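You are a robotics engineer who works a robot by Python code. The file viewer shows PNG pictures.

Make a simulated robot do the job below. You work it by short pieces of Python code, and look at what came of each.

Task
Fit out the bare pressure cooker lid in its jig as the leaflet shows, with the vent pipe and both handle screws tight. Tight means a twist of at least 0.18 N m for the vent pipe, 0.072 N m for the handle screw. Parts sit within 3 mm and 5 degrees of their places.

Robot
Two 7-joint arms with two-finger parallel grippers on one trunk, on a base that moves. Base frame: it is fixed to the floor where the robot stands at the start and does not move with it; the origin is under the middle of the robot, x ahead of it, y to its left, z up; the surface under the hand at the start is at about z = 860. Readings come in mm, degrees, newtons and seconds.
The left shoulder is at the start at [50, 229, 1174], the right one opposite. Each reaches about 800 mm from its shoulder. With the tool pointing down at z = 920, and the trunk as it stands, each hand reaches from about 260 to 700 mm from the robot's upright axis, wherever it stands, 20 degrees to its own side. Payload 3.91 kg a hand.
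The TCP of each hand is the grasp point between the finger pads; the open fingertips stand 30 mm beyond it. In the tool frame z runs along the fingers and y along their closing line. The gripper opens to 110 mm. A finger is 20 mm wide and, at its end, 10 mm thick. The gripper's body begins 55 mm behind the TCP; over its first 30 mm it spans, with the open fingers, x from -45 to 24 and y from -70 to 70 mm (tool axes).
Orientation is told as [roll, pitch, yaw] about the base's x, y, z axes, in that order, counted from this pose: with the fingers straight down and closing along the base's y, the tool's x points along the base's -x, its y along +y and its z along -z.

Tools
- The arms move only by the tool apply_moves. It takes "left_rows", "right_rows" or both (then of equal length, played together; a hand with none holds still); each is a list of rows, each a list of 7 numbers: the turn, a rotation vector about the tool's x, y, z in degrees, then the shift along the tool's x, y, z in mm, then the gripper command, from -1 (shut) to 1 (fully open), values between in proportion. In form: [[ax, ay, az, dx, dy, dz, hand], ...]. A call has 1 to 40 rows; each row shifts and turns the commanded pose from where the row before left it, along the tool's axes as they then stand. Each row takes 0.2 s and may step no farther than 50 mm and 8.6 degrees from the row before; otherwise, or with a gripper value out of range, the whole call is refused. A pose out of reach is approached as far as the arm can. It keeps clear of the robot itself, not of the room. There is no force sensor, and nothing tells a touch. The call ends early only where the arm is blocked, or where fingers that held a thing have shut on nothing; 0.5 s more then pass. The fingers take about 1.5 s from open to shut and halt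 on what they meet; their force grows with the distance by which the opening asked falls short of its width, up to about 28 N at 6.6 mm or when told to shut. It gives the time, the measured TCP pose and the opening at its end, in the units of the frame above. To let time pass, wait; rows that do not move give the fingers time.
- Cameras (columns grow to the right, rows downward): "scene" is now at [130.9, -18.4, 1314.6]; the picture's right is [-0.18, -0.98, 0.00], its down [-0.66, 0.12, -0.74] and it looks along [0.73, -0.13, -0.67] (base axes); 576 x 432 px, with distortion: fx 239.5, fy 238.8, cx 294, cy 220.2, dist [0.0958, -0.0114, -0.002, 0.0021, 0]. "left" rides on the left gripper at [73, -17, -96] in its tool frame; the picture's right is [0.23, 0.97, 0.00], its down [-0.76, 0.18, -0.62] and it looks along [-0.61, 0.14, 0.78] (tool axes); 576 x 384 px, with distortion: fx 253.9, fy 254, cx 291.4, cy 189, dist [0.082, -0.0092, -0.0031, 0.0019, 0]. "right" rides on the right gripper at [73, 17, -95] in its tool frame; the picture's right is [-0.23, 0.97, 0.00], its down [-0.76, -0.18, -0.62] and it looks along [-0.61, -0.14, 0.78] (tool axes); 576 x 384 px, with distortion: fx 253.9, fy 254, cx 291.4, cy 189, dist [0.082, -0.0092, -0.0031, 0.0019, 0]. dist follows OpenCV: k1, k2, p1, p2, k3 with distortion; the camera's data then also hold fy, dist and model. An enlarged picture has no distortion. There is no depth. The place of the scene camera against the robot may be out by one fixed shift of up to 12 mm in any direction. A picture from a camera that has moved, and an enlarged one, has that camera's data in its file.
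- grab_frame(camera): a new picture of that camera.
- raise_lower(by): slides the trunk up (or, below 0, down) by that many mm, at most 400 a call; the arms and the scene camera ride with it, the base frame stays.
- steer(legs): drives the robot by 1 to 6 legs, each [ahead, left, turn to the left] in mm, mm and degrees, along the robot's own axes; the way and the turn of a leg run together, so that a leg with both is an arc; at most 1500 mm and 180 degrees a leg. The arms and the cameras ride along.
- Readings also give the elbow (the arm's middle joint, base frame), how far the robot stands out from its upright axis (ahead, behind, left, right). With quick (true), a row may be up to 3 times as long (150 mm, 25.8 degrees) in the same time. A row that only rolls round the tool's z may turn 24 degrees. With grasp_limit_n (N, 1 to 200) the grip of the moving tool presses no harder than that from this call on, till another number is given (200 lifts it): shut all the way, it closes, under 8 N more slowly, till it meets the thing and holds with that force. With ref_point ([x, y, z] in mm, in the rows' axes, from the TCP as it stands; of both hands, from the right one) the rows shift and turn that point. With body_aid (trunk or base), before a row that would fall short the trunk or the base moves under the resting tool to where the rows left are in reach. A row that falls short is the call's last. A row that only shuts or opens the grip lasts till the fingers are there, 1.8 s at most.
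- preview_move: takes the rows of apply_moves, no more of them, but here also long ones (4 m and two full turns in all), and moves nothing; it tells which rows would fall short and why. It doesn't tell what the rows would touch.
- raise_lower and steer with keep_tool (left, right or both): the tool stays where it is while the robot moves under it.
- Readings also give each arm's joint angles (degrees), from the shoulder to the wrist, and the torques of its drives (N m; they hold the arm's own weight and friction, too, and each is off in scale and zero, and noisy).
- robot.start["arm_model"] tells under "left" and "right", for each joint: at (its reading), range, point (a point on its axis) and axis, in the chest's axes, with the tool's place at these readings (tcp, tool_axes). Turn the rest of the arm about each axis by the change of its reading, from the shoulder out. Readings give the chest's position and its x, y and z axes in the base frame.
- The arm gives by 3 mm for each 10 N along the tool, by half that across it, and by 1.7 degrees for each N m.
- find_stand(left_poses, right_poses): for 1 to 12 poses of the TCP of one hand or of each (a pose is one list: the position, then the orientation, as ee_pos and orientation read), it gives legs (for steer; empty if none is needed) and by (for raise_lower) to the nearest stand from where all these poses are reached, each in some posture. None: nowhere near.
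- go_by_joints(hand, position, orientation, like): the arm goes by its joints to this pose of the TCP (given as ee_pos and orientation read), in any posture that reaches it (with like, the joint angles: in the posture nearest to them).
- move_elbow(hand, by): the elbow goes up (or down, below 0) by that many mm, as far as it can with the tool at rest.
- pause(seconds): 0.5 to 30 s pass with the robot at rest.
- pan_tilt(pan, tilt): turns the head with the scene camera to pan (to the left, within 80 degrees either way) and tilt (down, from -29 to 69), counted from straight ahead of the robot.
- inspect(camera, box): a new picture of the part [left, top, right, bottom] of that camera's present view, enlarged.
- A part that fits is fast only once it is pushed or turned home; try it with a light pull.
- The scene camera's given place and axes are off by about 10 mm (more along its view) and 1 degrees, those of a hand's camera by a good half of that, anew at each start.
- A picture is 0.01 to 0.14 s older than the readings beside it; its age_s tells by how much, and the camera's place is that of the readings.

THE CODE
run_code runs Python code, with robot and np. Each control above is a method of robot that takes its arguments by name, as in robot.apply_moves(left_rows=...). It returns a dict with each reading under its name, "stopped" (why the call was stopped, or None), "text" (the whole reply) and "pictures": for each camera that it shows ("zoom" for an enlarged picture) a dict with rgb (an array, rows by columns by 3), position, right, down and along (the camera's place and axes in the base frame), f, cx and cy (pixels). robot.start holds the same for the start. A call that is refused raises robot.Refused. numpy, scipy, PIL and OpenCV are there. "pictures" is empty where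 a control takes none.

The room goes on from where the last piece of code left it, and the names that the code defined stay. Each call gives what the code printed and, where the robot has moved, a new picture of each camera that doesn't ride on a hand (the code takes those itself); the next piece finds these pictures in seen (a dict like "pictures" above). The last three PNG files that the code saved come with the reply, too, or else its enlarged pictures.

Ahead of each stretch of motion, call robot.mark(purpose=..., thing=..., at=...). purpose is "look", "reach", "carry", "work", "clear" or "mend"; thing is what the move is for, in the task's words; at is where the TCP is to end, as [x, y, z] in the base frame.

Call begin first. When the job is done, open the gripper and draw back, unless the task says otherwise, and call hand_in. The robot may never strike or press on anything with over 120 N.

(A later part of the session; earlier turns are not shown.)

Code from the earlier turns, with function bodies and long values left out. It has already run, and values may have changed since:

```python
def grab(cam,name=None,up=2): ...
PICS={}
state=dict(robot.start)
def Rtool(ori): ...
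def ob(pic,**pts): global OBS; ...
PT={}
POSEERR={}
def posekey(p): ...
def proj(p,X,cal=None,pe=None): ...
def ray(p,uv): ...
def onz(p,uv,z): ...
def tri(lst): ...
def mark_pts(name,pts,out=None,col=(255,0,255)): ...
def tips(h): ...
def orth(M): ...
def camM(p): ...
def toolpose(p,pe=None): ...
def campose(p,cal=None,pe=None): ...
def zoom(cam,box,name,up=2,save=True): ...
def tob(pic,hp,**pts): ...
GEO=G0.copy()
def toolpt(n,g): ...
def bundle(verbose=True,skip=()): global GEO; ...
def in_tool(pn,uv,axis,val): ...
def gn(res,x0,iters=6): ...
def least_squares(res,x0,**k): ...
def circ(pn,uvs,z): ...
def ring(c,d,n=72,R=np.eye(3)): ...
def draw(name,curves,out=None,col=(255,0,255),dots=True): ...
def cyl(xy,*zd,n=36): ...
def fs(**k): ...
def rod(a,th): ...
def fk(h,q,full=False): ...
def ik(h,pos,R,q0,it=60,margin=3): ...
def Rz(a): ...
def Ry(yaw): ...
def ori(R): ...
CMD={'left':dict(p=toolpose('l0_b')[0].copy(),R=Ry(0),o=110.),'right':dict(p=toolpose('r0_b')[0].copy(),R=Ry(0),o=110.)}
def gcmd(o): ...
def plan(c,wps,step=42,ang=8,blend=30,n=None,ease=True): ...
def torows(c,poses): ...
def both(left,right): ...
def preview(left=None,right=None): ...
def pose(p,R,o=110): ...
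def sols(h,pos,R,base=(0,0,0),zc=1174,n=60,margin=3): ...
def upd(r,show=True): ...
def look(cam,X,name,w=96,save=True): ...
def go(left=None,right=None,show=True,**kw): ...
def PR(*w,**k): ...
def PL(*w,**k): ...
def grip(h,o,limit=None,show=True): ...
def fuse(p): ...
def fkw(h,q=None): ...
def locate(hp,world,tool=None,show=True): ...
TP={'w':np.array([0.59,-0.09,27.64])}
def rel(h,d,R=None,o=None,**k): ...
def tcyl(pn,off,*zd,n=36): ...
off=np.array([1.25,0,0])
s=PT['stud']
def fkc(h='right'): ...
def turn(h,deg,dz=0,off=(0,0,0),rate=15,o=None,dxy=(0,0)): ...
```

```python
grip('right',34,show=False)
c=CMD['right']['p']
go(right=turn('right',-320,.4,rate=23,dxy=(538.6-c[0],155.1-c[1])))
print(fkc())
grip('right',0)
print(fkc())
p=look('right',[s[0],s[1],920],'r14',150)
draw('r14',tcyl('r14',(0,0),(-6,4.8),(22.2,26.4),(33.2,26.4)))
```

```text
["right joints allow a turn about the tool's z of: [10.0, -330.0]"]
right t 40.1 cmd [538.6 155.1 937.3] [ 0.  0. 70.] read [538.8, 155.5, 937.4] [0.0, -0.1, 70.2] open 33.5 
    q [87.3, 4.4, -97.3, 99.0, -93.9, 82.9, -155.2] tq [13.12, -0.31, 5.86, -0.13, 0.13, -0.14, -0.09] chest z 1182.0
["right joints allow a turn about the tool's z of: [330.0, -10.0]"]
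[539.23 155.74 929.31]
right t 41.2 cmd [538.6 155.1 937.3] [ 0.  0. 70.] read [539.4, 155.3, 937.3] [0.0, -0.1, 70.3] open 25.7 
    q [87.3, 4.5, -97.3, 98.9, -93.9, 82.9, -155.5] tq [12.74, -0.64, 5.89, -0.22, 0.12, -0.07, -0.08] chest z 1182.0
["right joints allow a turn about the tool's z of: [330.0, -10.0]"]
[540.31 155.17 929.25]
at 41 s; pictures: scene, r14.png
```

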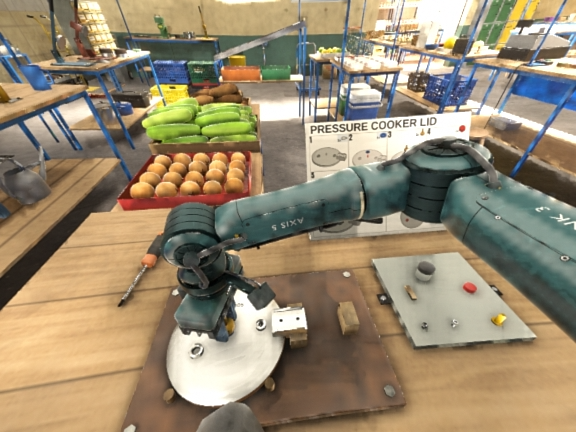

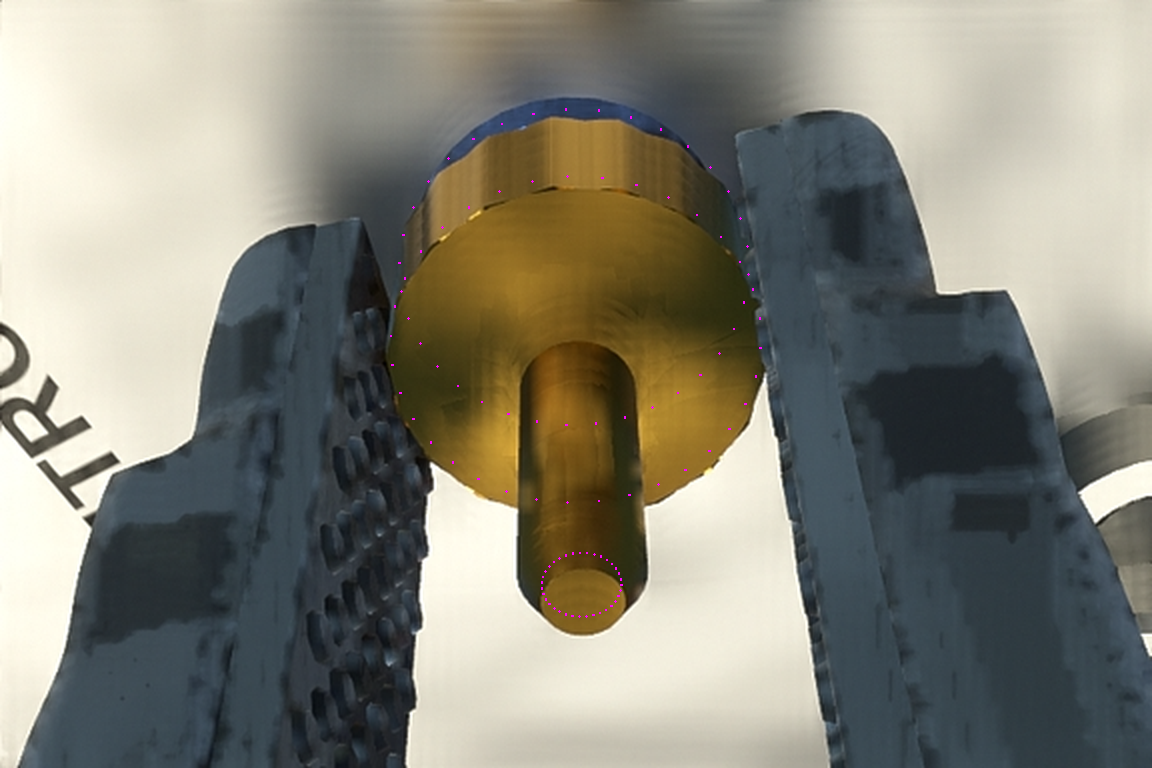

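```python
def stroke(h,segs,pitch,tmax,off=(0,0,0),rate=20,t0=-.08):
    for a in segs:
        r=go(**{h:turn(h,a,-pitch*a/360,off,rate=rate)},show=False)
        tq=r[h+'_joint torques']; print('q7',r[h+'_joint angles'][6],'yaw',r[h+'_orientation'][2],round(ori(CMD[h]['R'])[2],1),'z',r[h+'_ee_pos'][2],round(CMD[h]['p'][2],1),'fk',fkc(h),'tq',tq,'open',r[h+'_opening'])
        if abs(tq[6]-t0)>tmax: return True
    return False
_go=go
import io,contextlib
def go(*a,**k):
    f=io.StringIO()
    try:
        with contextlib.redirect_stdout(f): r=_go(*a,**k)
    finally:
        t='\n'.join(l for l in f.getvalue().split('\n') if l and not(l.startswith('["') and all('joints allow' in x for x in eval(l))))
        if t: print(t)
    return r
stroke('right',[160,155],1.25,.15)
p=look('right',[s[0],s[1],920],'r15',150)
draw('r15',tcyl('r15',(0,0),(-7.5,4.8),(20.7,26.4),(31.7,26.4)))
```

```text
q7 4.4 yaw -90.0 -90.0 z 936.8 936.7 fk [540.23 155.66 928.82] tq [12.45, -0.53, 6.37, -0.3, -0.03, 0.03, -0.03] open 25.6
q7 157.7 yaw 114.8 115.0 z 936.2 936.2 fk [540.21 155.19 928.02] tq [12.58, -1.75, 6.06, 0.64, -0.05, 0.11, 0.0] open 25.6
at 45 s; pictures: scene, r15.png
```

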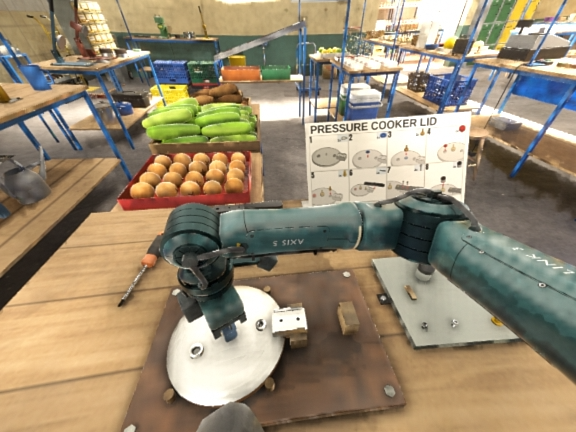

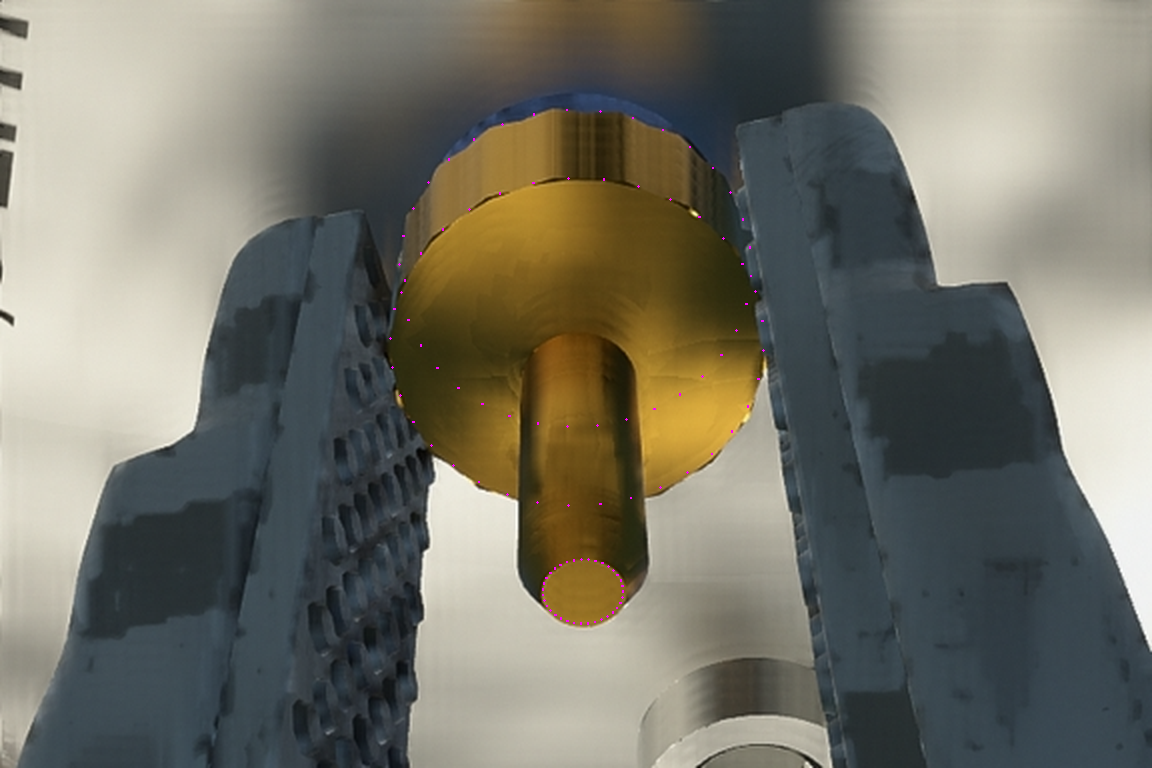

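```python
def rewind(h,deg,o,dz=0,dxy=(0,0),**kw):
    c=dict(CMD[h],o=o); old=CMD[h]; CMD[h]=c
    ps=turn(h,-deg,dz,rate=23,dxy=dxy); CMD[h]=old
    return go(**{h:[c]+ps+[ps[-1],dict(ps[-1],o=0)]},show=False,**kw)
rewind('right',315,34)
stroke('right',[180,70,65],1.25,.17,t0=-.03)
p=look('right',[s[0],s[1],920],'r16',150)
draw('r16',tcyl('r16',(0,0),(-7.5,4.8),(20.7,26.4),(31.7,26.4)))
```

```text
q7 24.3 yaw -109.9 -110.0 z 934.3 935.6 fk [539.25 155.06 926.33] tq [14.23, -0.67, 7.29, 0.43, 0.07, -0.11, -0.04] open 26.4
q7 93.7 yaw 180.0 -180.0 z 934.7 935.3 fk [539.25 154.95 926.81] tq [13.6, -1.2, 7.15, 0.93, 0.15, -0.02, -0.06] open 26.4
q7 157.7 yaw 114.8 115.0 z 935.6 935.1 fk [539.92 153.96 926.8 ] tq [13.46, -2.05, 6.54, 0.46, 0.14, 0.0, -0.11] open 26.4
at 56 s; pictures: scene, r16.png
```

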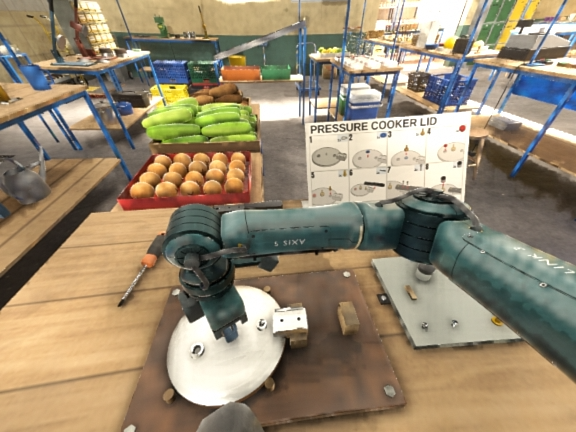

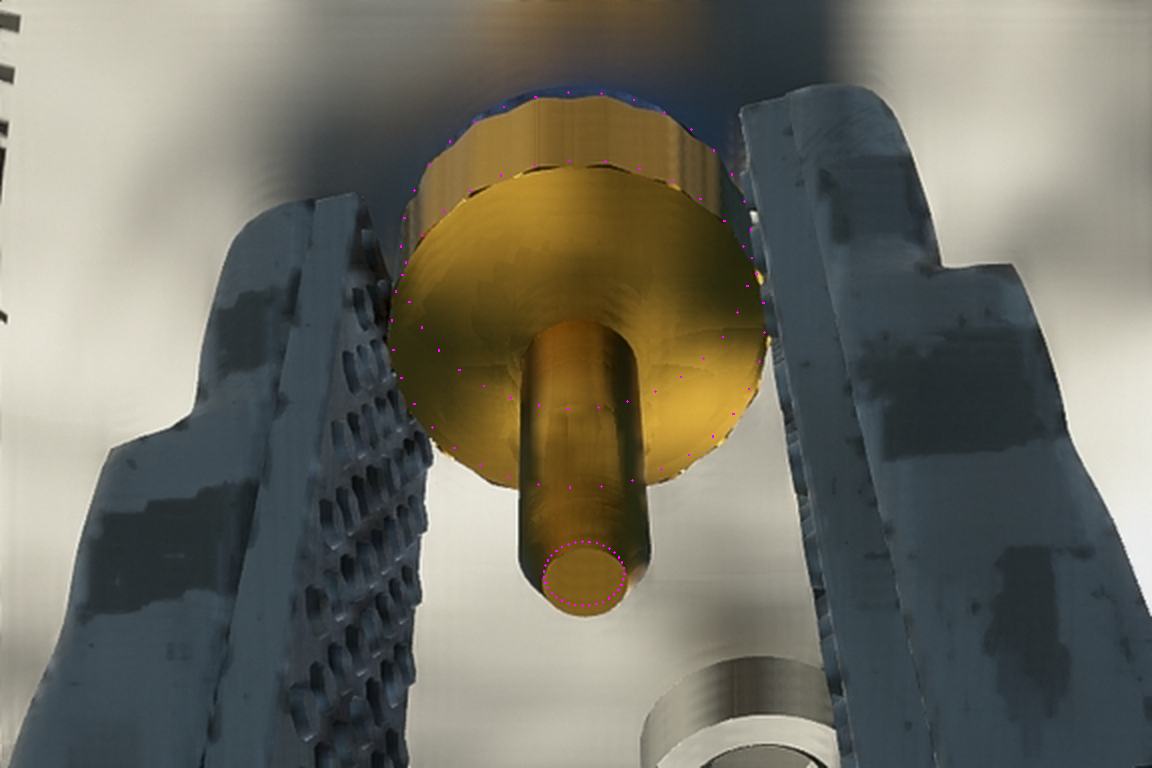

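```python
rewind('right',315,34,dz=.2)
stroke('right',[35]*4,1.25,.17,t0=-.05,rate=18)
p=look('right',[s[0],s[1],920],'r17',150)
draw('r17',tcyl('r17',(0,0),(-7.5,4.8),(20.7,26.4),(31.7,26.4)))
```

```text
q7 -120.2 yaw 34.8 35.0 z 935.4 935.2 fk [540.62 154.69 927.71] tq [11.07, 0.22, 4.94, 0.33, 0.42, 0.47, -0.05] open 26.1
q7 -85.3 yaw 0.2 0.0 z 935.9 935.1 fk [540.51 154.01 927.38] tq [11.05, -0.11, 5.15, 0.18, 0.3, 0.27, 0.01] open 26.1
q7 -50.3 yaw -35.2 -35.0 z 934.6 934.9 fk [540.96 153.96 927.43] tq [11.37, -0.79, 5.65, -0.15, -0.1, -0.71, -0.01] open 26.1
q7 -15.5 yaw -70.1 -70.0 z 935.3 934.8 fk [540.06 154.71 926.56] tq [11.24, -0.18, 5.4, 0.0, 0.04, -0.16, 0.1] open 25.4
at 65 s; pictures: scene, r17.png
```

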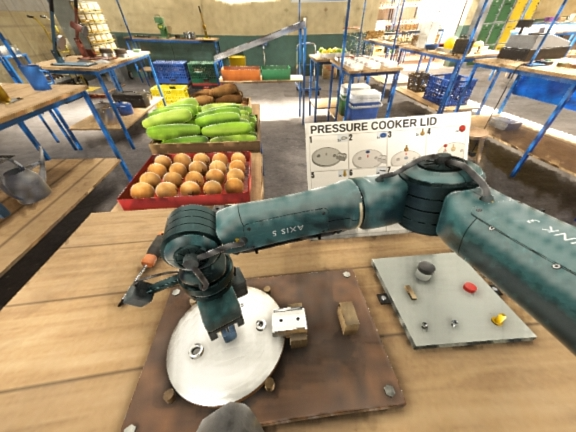

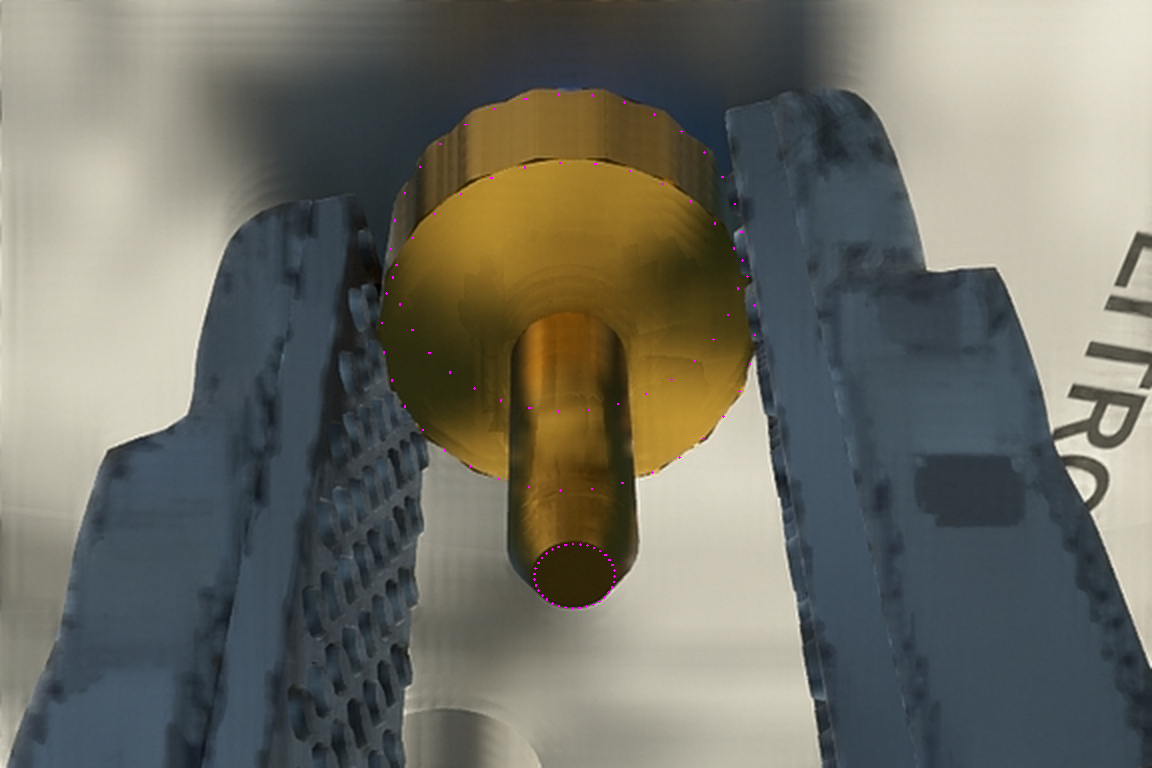

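```python
stroke('right',[10]*3,1.25,.33,t0=-.05,rate=10)
p=look('right',[s[0],s[1],920],'r18',150)
draw('r18',tcyl('r18',(0,0),(-7.5,4.8),(20.7,26.4),(31.7,26.4)))
```

```text
q7 -6.0 yaw -79.6 -80.0 z 935.1 934.8 fk [540.02 154.92 926.08] tq [11.45, -0.28, 5.34, -0.14, 0.17, 0.07, 0.14] open 25.9
q7 4.2 yaw -89.9 -90.0 z 933.7 934.8 fk [539.65 155.1  925.61] tq [11.45, -0.44, 5.35, 0.05, 0.18, 0.04, 0.1] open 26.3
q7 14.1 yaw -99.8 -100.0 z 933.6 934.7 fk [539.43 155.29 925.69] tq [12.26, -0.66, 6.17, 0.07, 0.12, 0.04, 0.04] open 26.5
at 67 s; pictures: scene, r18.png
```

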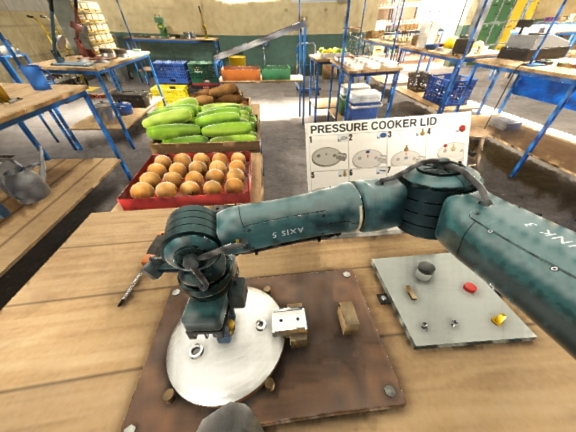

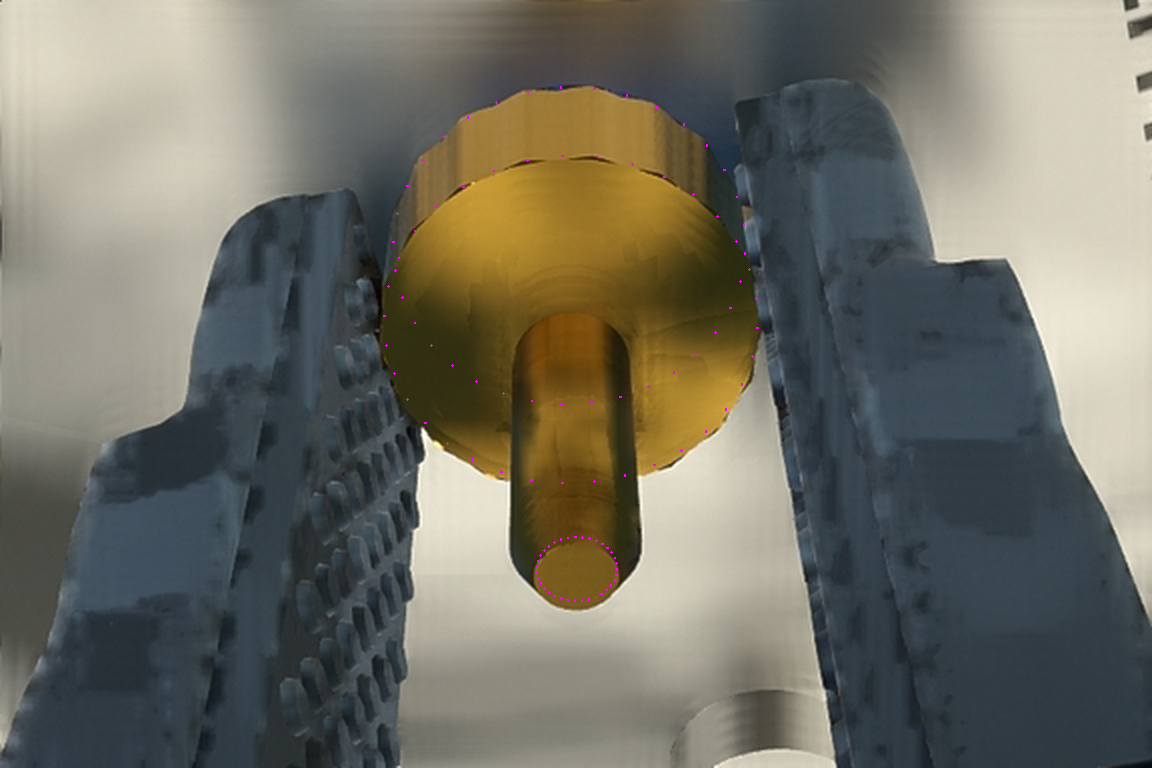

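```python
grip('right',0,limit=200,show=False)
stroke('right',[8]*4,1.25,.36,t0=-.06,rate=10)
p=look('right',[s[0],s[1],920],'r19',150)
draw('r19',tcyl('r19',(0,0),(-7.5,4.8),(20.7,26.4),(31.7,26.4)))
```

```text
q7 22.3 yaw -108.1 -108.0 z 933.6 934.7 fk [539.7  154.82 925.68] tq [12.28, -0.28, 6.24, 0.11, 0.06, 0.0, 0.01] open 25.9
q7 29.7 yaw -115.6 -116.0 z 934.1 934.7 fk [540.35 155.45 925.66] tq [11.87, -0.32, 5.73, 0.81, 0.47, 0.0, 0.2] open 25.3
q7 37.5 yaw -123.3 -124.0 z 933.5 934.6 fk [539.7  155.16 925.88] tq [12.1, -1.04, 5.94, 0.22, 0.46, -0.08, 0.19] open 25.6
q7 45.5 yaw -131.4 -132.0 z 933.5 934.6 fk [540.38 155.44 925.85] tq [11.49, -1.92, 6.17, 0.74, 0.56, -0.37, 0.16] open 26.3
at 69 s; pictures: scene, r19.png
```

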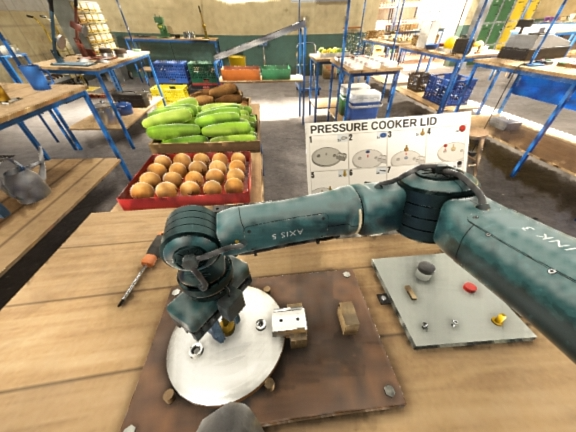

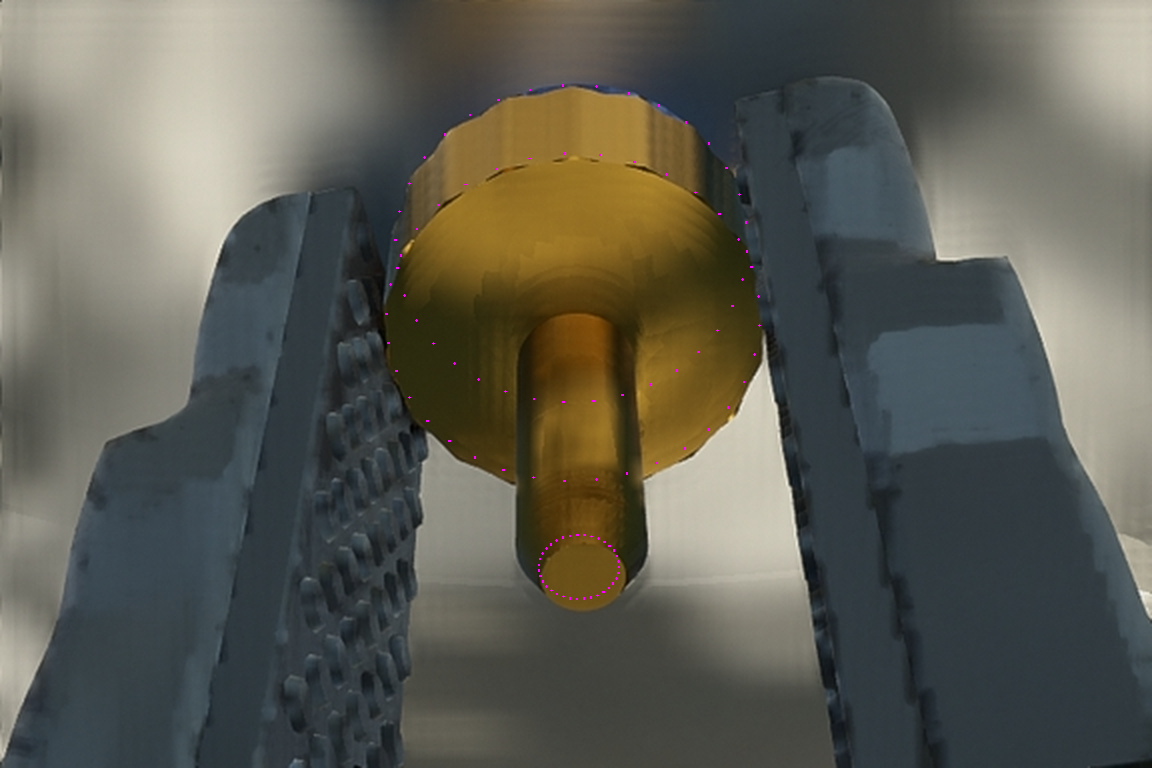

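```python
robot.mark(purpose='clear',thing='vent pipe',at=[538.6,155.1,990])
grip('right',38,show=False); print(state['right_joint torques'])
v=PT['red']; c=CMD['right']['p']
robot.mark(purpose='reach',thing='red plug',at=[v[0],v[1],904])
ps=PR(([c[0],c[1],1000],-128,38),([v[0],v[1]+1,975],-20,36),([v[0],v[1]+1,935],-20,36),blend=18)
ps+=plan(ps[-1],[([v[0],v[1],918],)],step=9)
go(right=ps)
p=look('right',[v[0],v[1],885],'r20',150)
draw('r20',cyl(v,(881.5,20.5),(872.5,20.5)))
p=look('scene',[535,135,915],'s20',130)
s=PT['stud']; draw('s20',cyl(s,(s[2]-8,26.4),(s[2]+3,26.4),(s[2]-8+39.2,4.8),(s[2]-12,24.3))+[PT[n] for n in ('seatR','seatP','h1','h2','pegFR','pegFL')])
```

```text
[12.38, -1.13, 5.95, 0.02, 0.07, -0.07, -0.04]
right t 74.3 cmd [ 561.74 -336.24  918.  ] [  0.   0. -20.] read [562.5, -336.6, 916.5] [-0.4, 0.2, -19.9] open 35.1 
    q [72.5, 83.3, -83.7, 108.3, -95.7, 80.3, -134.7] tq [7.05, 1.95, 5.66, -0.12, 0.09, -0.08, -0.06] chest z 1174.3
at 74 s; pictures: scene, r20.png, s20.png
```

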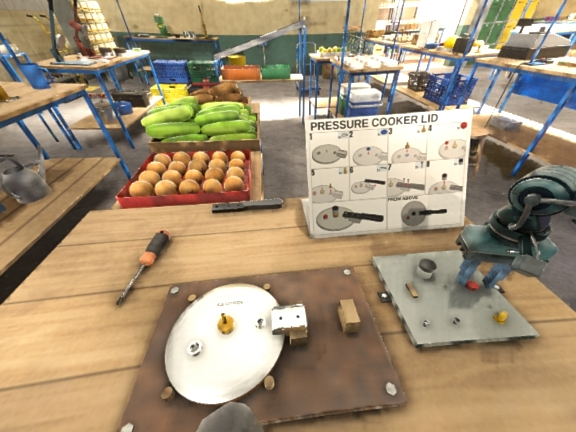

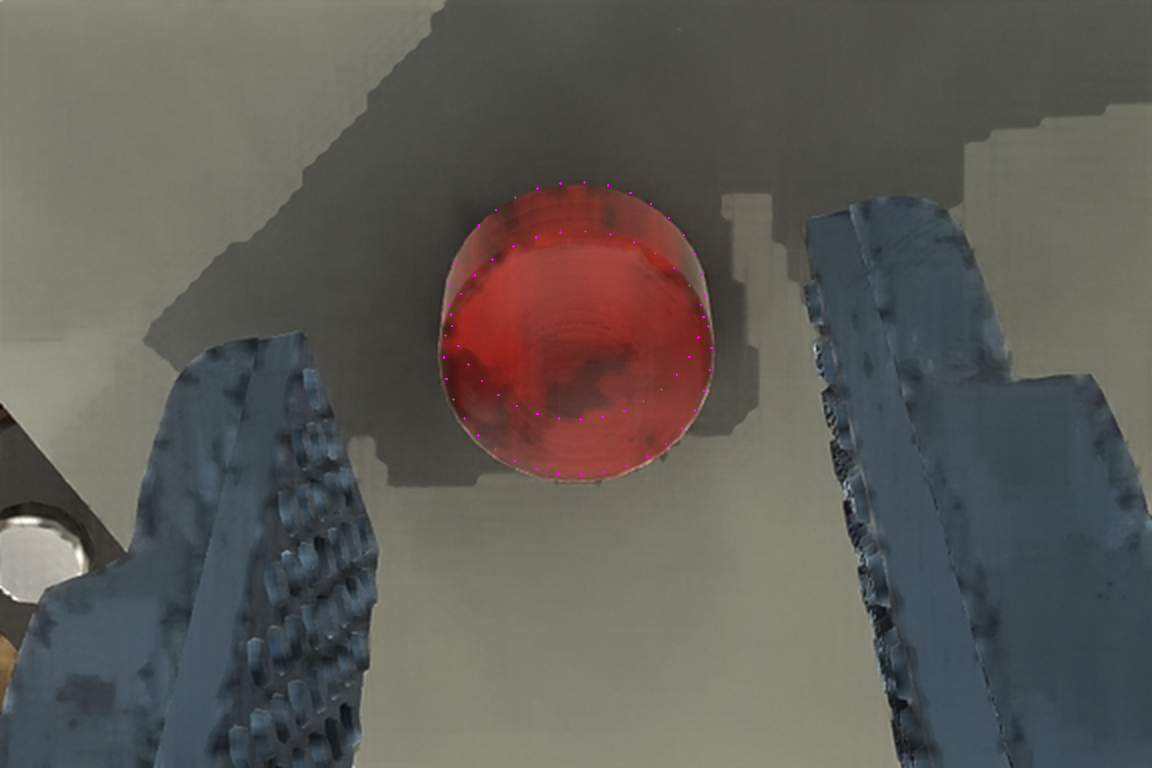

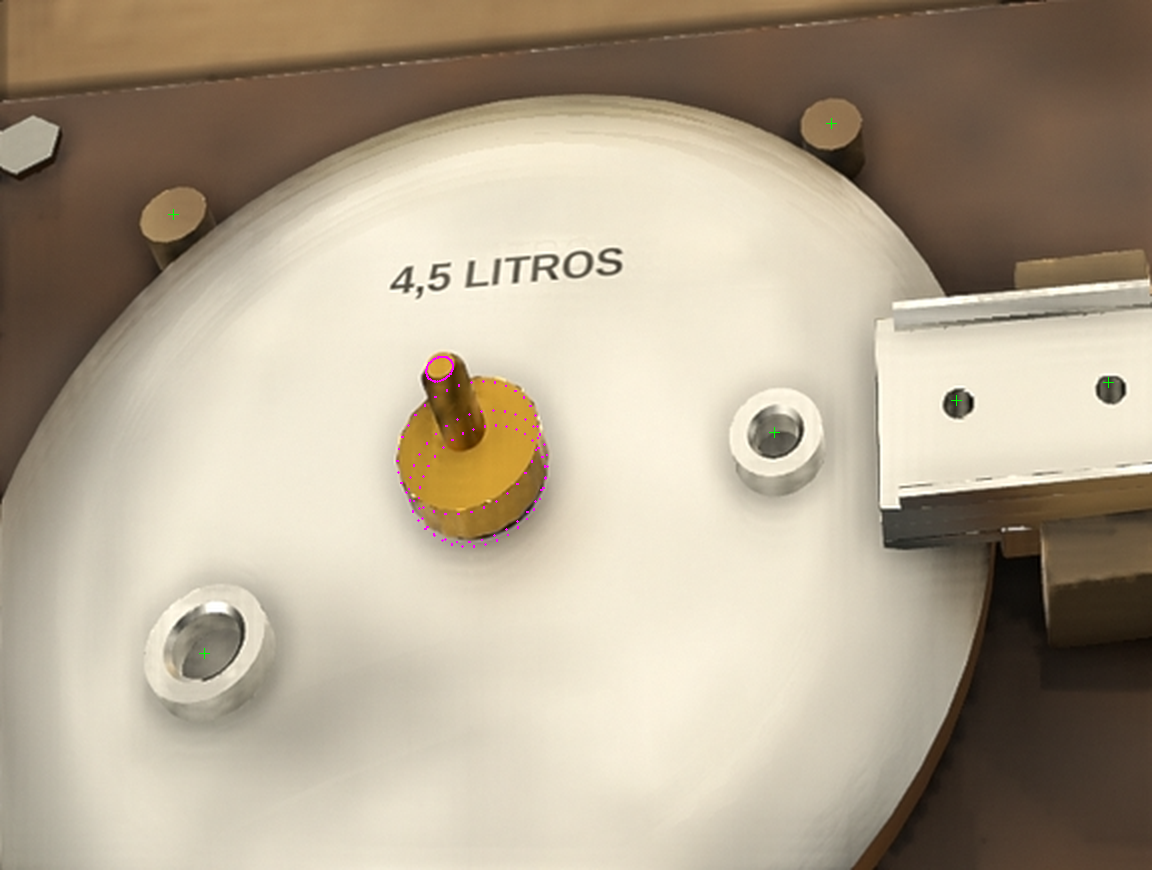

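```python
LID0={n:PT[n].copy() for n in ('stud','seatR','seatP','h1','h2')}; LID0['ventTop']=PT['stud']+[0,0,31.4]
LIDP=np.zeros(3)
def lidpt(n,lp=None):
    lp=LIDP if lp is None else lp
    return LID0['stud']+Rz(lp[2])@(LID0[n]-LID0['stud'])+[lp[0],lp[1],0]
def locate(hp,world,tool=None,lid=(.5,.5,.4),show=True):
    global LIDP
    tool=tool or {}
    keys=sorted({posekey(PICS[n]) for n in list(world)+list(tool)+([hp] if hp else [])})
    def res(x,raw=False):
        PE=dict(zip(keys,x[3:].reshape(-1,6))); r=[]
        for pn,d in world.items():
            p=PICS[pn]
            for n,uv in d.items():
                X=lidpt(n,x[:3]) if n in LID0 else PT[n]; sig=np.hypot(1.2,.12*p['f']*p['up']/np.linalg.norm(X-p['position'])); r.append((proj(p,X,None,PE[posekey(p)])-uv)/(1 if raw else sig))
        for pn,d in tool.items():
            T,R=toolpose(PICS[hp],PE[posekey(PICS[hp])]); p=PICS[pn]
            for n,uv in d.items(): r.append((proj(p,T+R@(TP[n] if n in TP else toolpt(n,GEO)),None,PE[posekey(p)])-uv)/(1 if raw else 1.4))
        if not raw: r.append((x[3:].reshape(-1,6)/np.array([.7,.7,.7,.08,.08,.08])).ravel()); r.append((x[:3]-LIDP)/np.array(lid))
        return np.concatenate(r)
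    s=gn(res,np.r_[LIDP,np.zeros(6*len(keys))])
    for k,v in zip(keys,s.x[3:].reshape(-1,6)): POSEERR[k]=v.copy()
    rr=res(s.x,True).round(1); LIDP=s.x[:3].copy()
    if show: print('lid',LIDP,'res',rr)
    if hp:
        T,R=toolpose(hp)
        if show: print('T',T,ori(R),'T-cmd',T-PICS[hp]['cmd']['p'])
        return T,R
locate(None,{'s20':dict(pegFR=(831,123),pegFL=(173,214),seatR=(204,644),seatP=(775.5,431.5),h1=(958,403.5),h2=(1110.5,389),ventTop=(440,366))},lid=(1,1,1))
print(lidpt('seatR'))
ps=rel('right',[-.2,.2,-13.7],o=32,step=8)
go(right=ps+[dict(ps[-1],o=0)],grasp_limit_n=200)
s=lidpt('seatR'); c=CMD['right']['p']
robot.mark(purpose='carry',thing='red plug',at=[s[0],s[1],939])
assert state['right_opening']>15
ps=PR(([c[0],c[1],920],),step=8,ease=False)
ps+=plan(ps[-1],[([c[0],c[1],985],-20,0),([s[0],s[1]-1,1003],-20,0),([s[0],s[1]-1,975],-20,0)],blend=15)
go(right=ps)
p=look('right',[s[0],s[1],925],'r21',170)
draw('r21',tcyl('r21',(0,0),(22.3,20.5),(31.5,20.5))+cyl(s,(s[2],14),(s[2],21)))
p=look('scene',[s[0]+10,s[1]-20,925],'s21',110)
draw('s21',tcyl('r21',(0,0),(22.3,20.5),(31.5,20.5))+cyl(s,(s[2],14),(s[2],21)))
```

```text
lid [ 0.63 -0.2  -0.97] res [-0.2  0.   0.2 -0.2  0.3  1.  -0.1  1.1 -0.1  0.3 -0.5 -0.4  0.3 -2. ]
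[512.46 201.94 906.76]
right t 75.7 cmd [ 561.54 -336.04  904.3 ] [  0.   0. -20.] read [563.6, -336.4, 904.5] [0.0, 0.1, -20.1] open 19.6 
    q [71.1, 82.9, -84.4, 107.9, -96.3, 78.3, -134.5] tq [7.37, 2.16, 5.53, 0.3, 0.29, -0.18, -0.03] chest z 1174.3
right t 79.8 cmd [512.46 200.94 975.  ] [  0.   0. -20.] read [514.2, 200.2, 974.3] [0.0, 0.1, -20.1] open 19.6 
    q [85.8, -3.8, -87.9, 95.4, -93.9, 92.7, -61.0] tq [12.4, -0.25, 6.18, -0.21, 0.11, -0.16, -0.09] chest z 1173.1
at 80 s; pictures: scene, r21.png, s21.png
```

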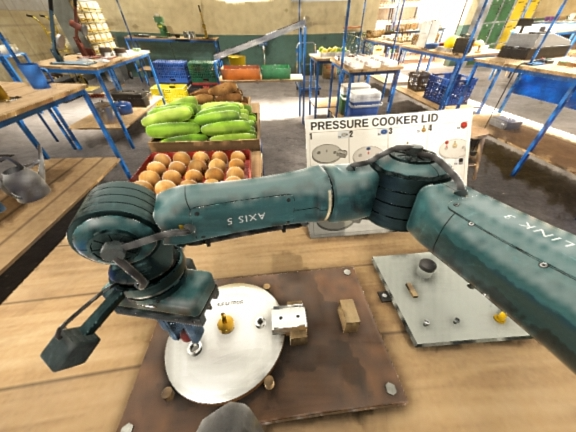

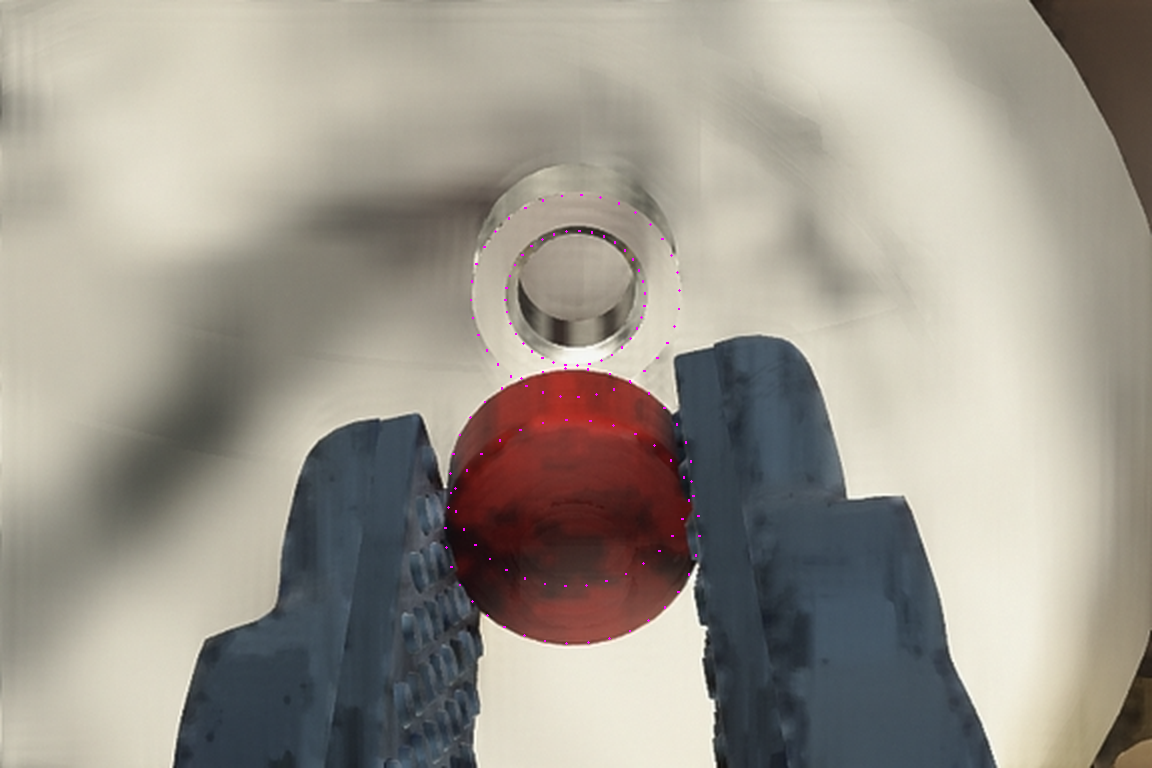

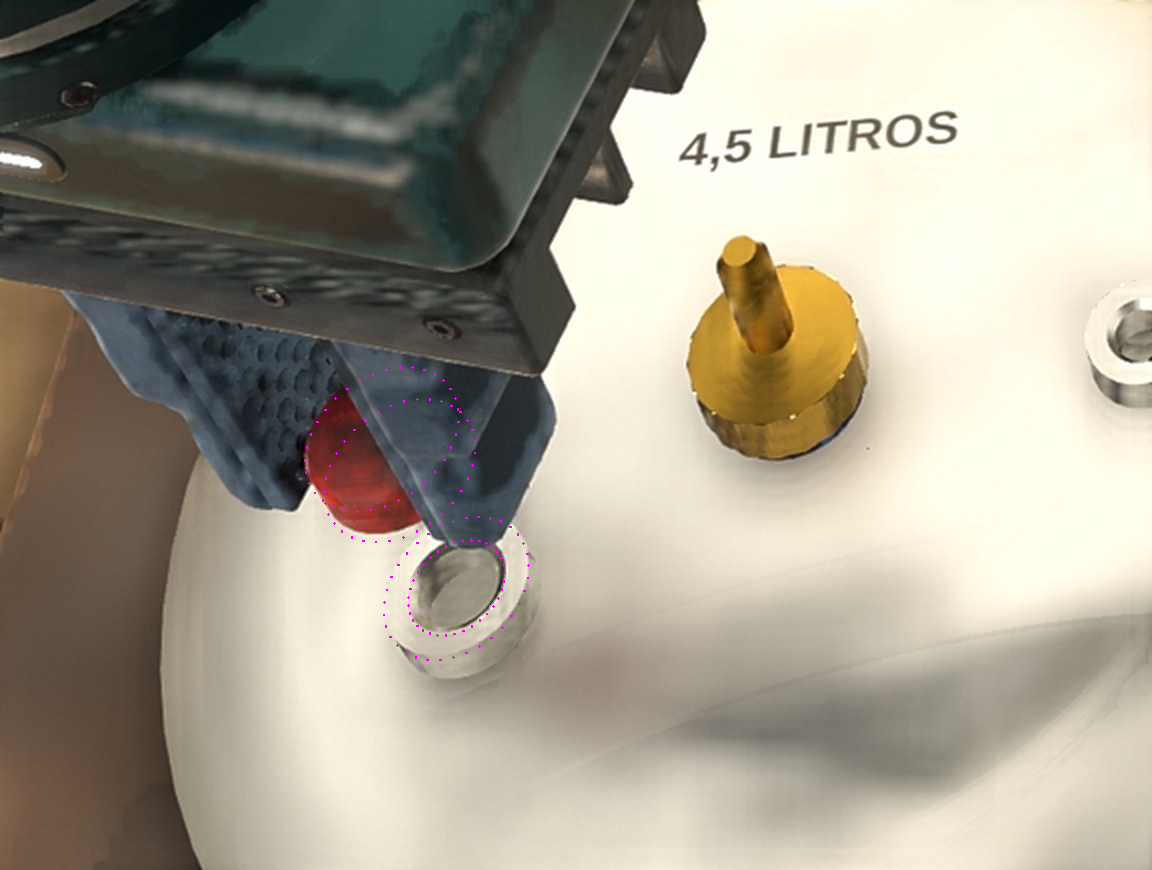

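```python
T,R=locate('r21',{'r21':dict(seatR=(576,297)),'s21':dict(ventTop=(739,250),seatR=(458,584))},{'s21':dict(b3=(269,295),b4=(442,329))})
s=lidpt('seatR'); d=s-T; print(d,fkc())
f0=fkc()-T
go(right=rel('right',[d[0],d[1]*.8,947.5-CMD['right']['p'][2]],step=12))
print('est',fkc()-f0,'target',s)
p=look('right',[s[0],s[1],915],'r22',170)
T,R=toolpose('r22'); print(T)
draw('r22',tcyl('r22',(0,0),(22.3,20.5),(40.5,21),(48.5,21)))
```

```text
lid [ 0.64 -0.2  -1.16] res [-0.3 -1.   1.1 -1.3 -1.   0.   0.6  1.9 -0.6 -0.6]
T [513.45 200.48 974.97] [  0.     0.24 -20.09] T-cmd [ 0.99 -0.46 -0.03]
[ -0.82   1.55 -68.21] [514.68 200.9  975.51]
right t 81.0 cmd [511.64 202.18 947.5 ] [  0.   0. -20.] read [511.8, 202.4, 947.3] [0.0, 0.1, -20.1] open 19.6 
    q [83.4, -4.0, -90.7, 95.1, -96.5, 90.2, -60.9] tq [11.5, -0.93, 5.83, -0.38, 0.02, -0.22, -0.09] chest z 1173.1
est [511.26 202.08 947.65] target [512.62 202.03 906.76]
[511.72 202.23 947.43]
at 81 s; pictures: scene, r22.png
```

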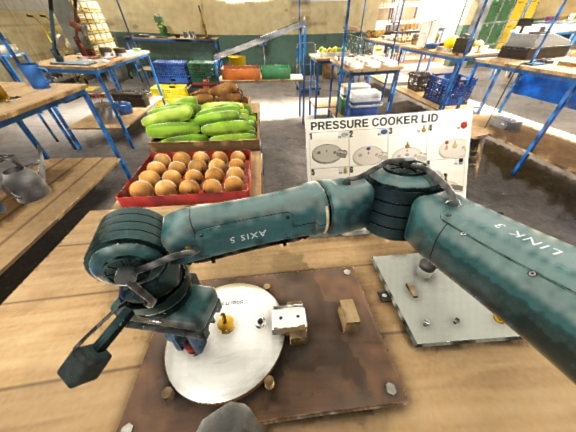

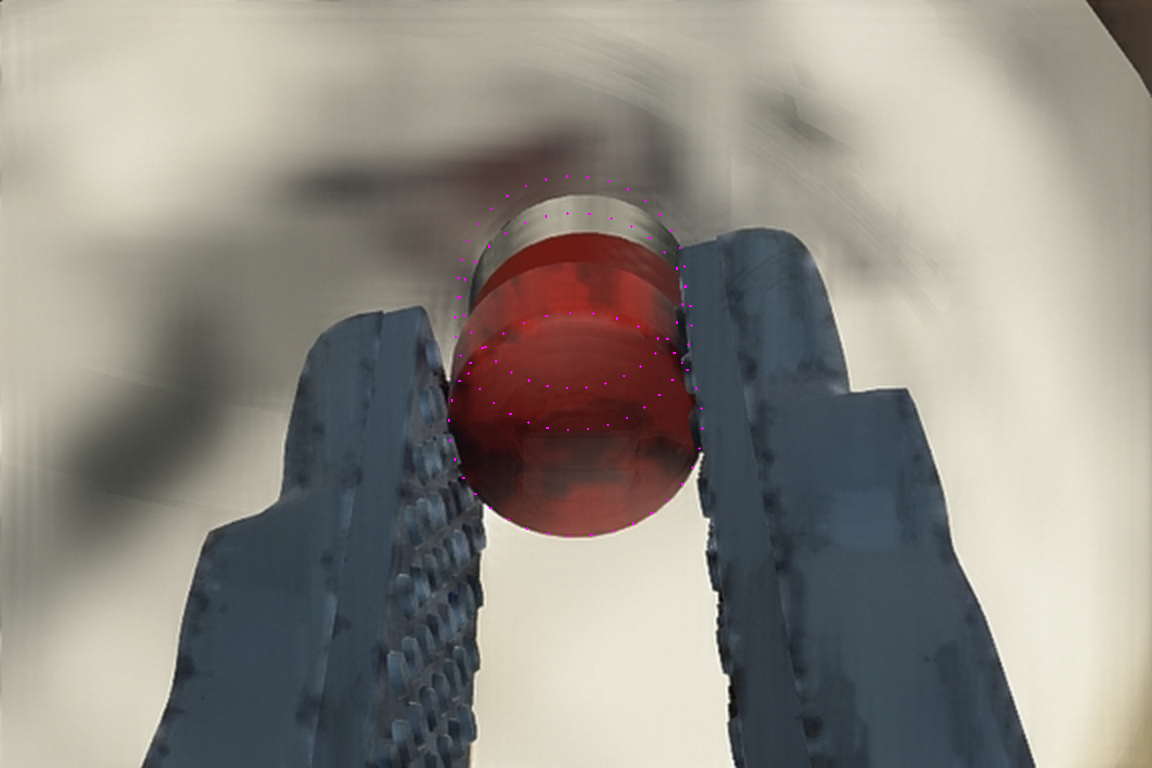

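```python
c=CMD['right']['p']+[1.35,-.2,0]
ps=[pose([c[0],c[1],z],-20,0) for z in (946.5,944.5,942,939.5,937.5)]
go(right=ps)
print('est',fkc()-f0,'target',s)
p=look('right',[s[0],s[1],912],'r23',150)
T,R=toolpose('r23'); print(T)
draw('r23',tcyl('r23',(0,0),(22.3,20.5),(31.5,20.5),(39.5,20.5)))
```

```text
right t 82.3 cmd [512.99 201.98 937.5 ] [  0.   0. -20.] read [514.2, 202.5, 942.6] [0.1, 0.1, -20.1] open 19.1 
    q [82.8, -4.0, -91.4, 94.6, -97.2, 89.6, -61.4] tq [8.76, -1.08, 2.95, -0.8, -0.08, -0.51, -0.07] chest z 1173.5
est [513.17 202.08 940.53] target [512.62 202.03 906.76]
[513.96 202.54 941.6 ]
at 82 s; pictures: scene, r23.png
```

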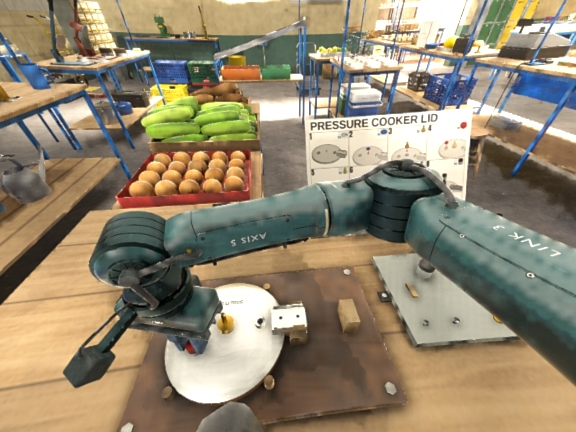

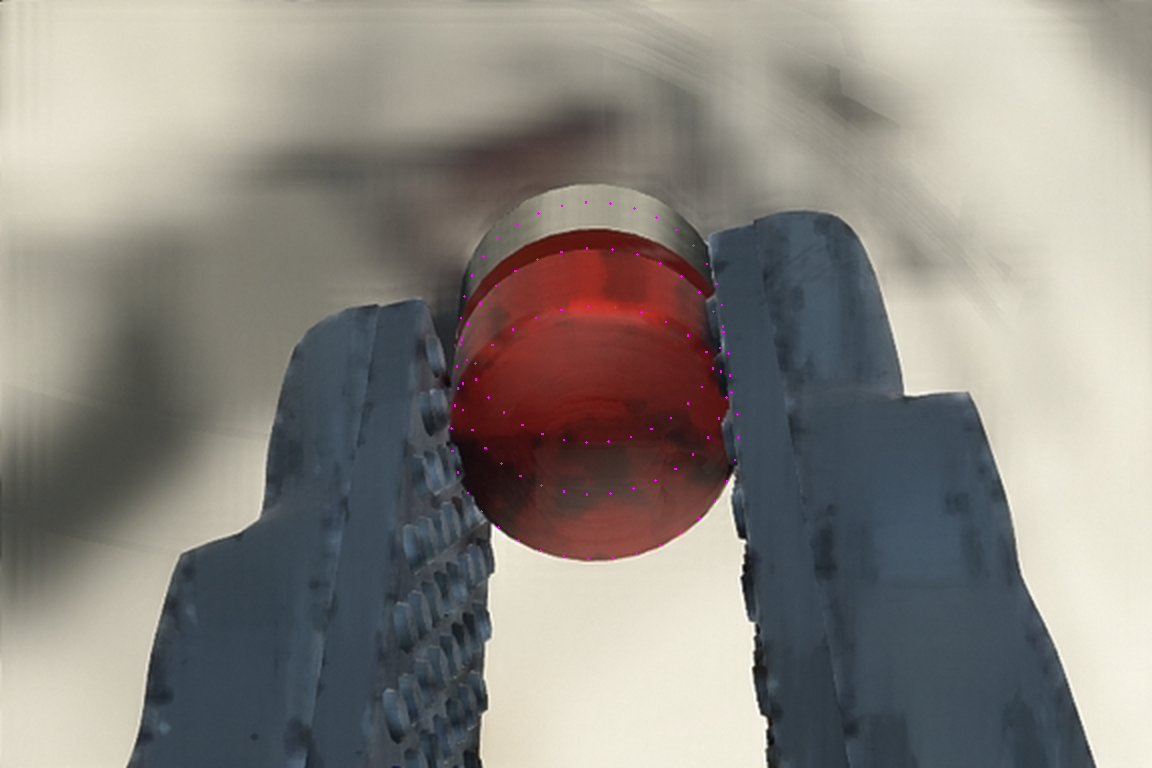

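```python
go(right=rel('right',[-.2,0,-4],step=2))
print('est',fkc()-f0,'target',s)
p=look('right',[s[0],s[1],912],'r24',150)
T,R=toolpose('r24'); print(T)
draw('r24',tcyl('r24',(0,0),(22.3,20.5),(31.5,20.5),(39.5,20.5)))
```

```text
right t 83.2 cmd [512.79 201.98 933.5 ] [  0.   0. -20.] read [513.9, 202.0, 937.4] [0.1, 0.0, -20.1] open 19.6 
    q [82.6, -4.0, -91.7, 94.5, -97.5, 89.3, -61.3] tq [8.26, -1.91, 2.6, 0.04, 0.36, -0.64, -0.02] chest z 1173.4
est [513.57 202.18 937.82] target [512.62 202.03 906.76]
[514.21 202.09 937.45]
at 83 s; pictures: scene, r24.png
```

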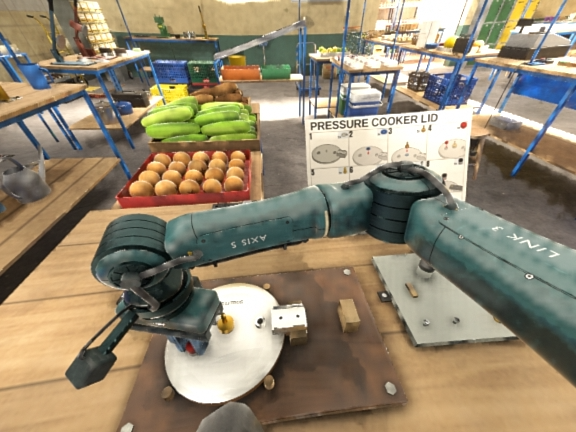

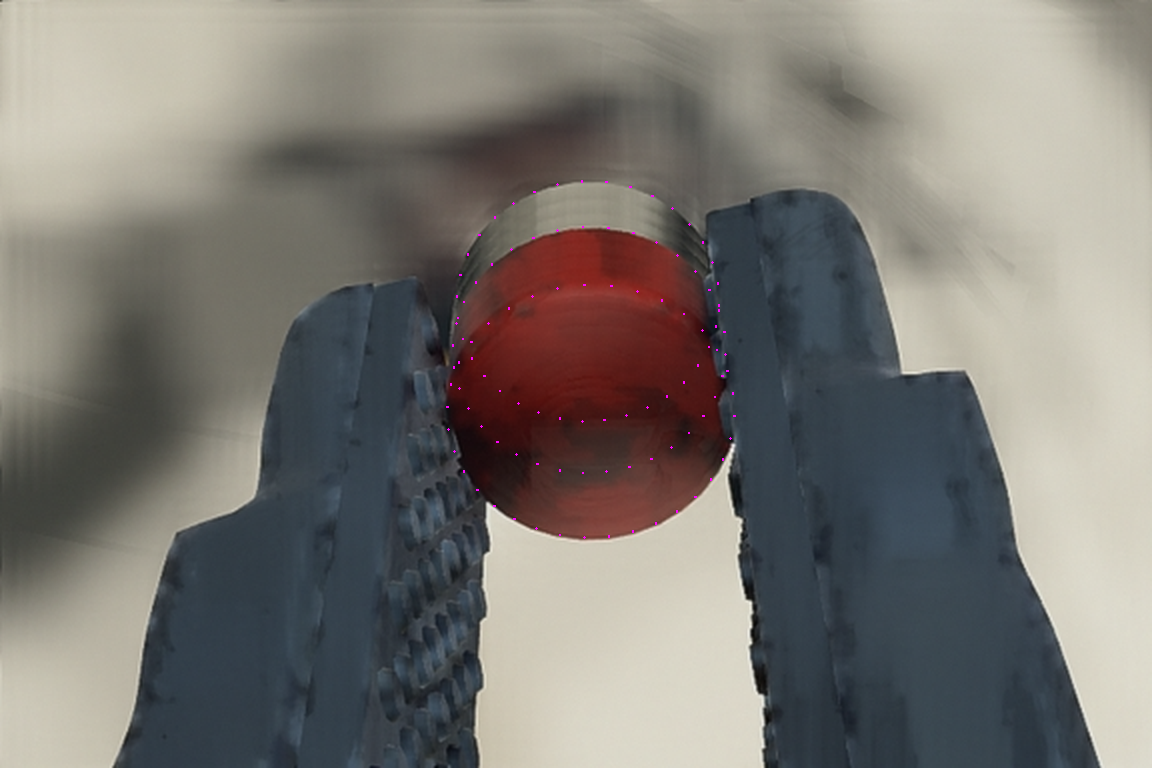

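```python
robot.mark(purpose='work',thing='red plug',at=[513,202,939])
go(right=rel('right',[.3,0,5.6],step=3))
print('est',fkc()-f0)
p=look('right',[s[0],s[1],912],'r25',150)
draw('r25',tcyl('r25',(0,0),(22.3,20.5),(31.5,20.5),(39.5,20.5)))
```

```text
right t 83.8 cmd [513.09 201.98 939.1 ] [  0.   0. -20.] read [513.4, 202.1, 937.4] [0.0, 0.0, -20.1] open 19.6 
    q [82.7, -4.0, -91.7, 94.7, -97.4, 89.4, -61.2] tq [13.08, -1.43, 6.64, 0.69, 0.4, -0.1, -0.03] chest z 1174.4
est [512.64 201.8  938.44]
at 84 s; pictures: scene, r25.png
```

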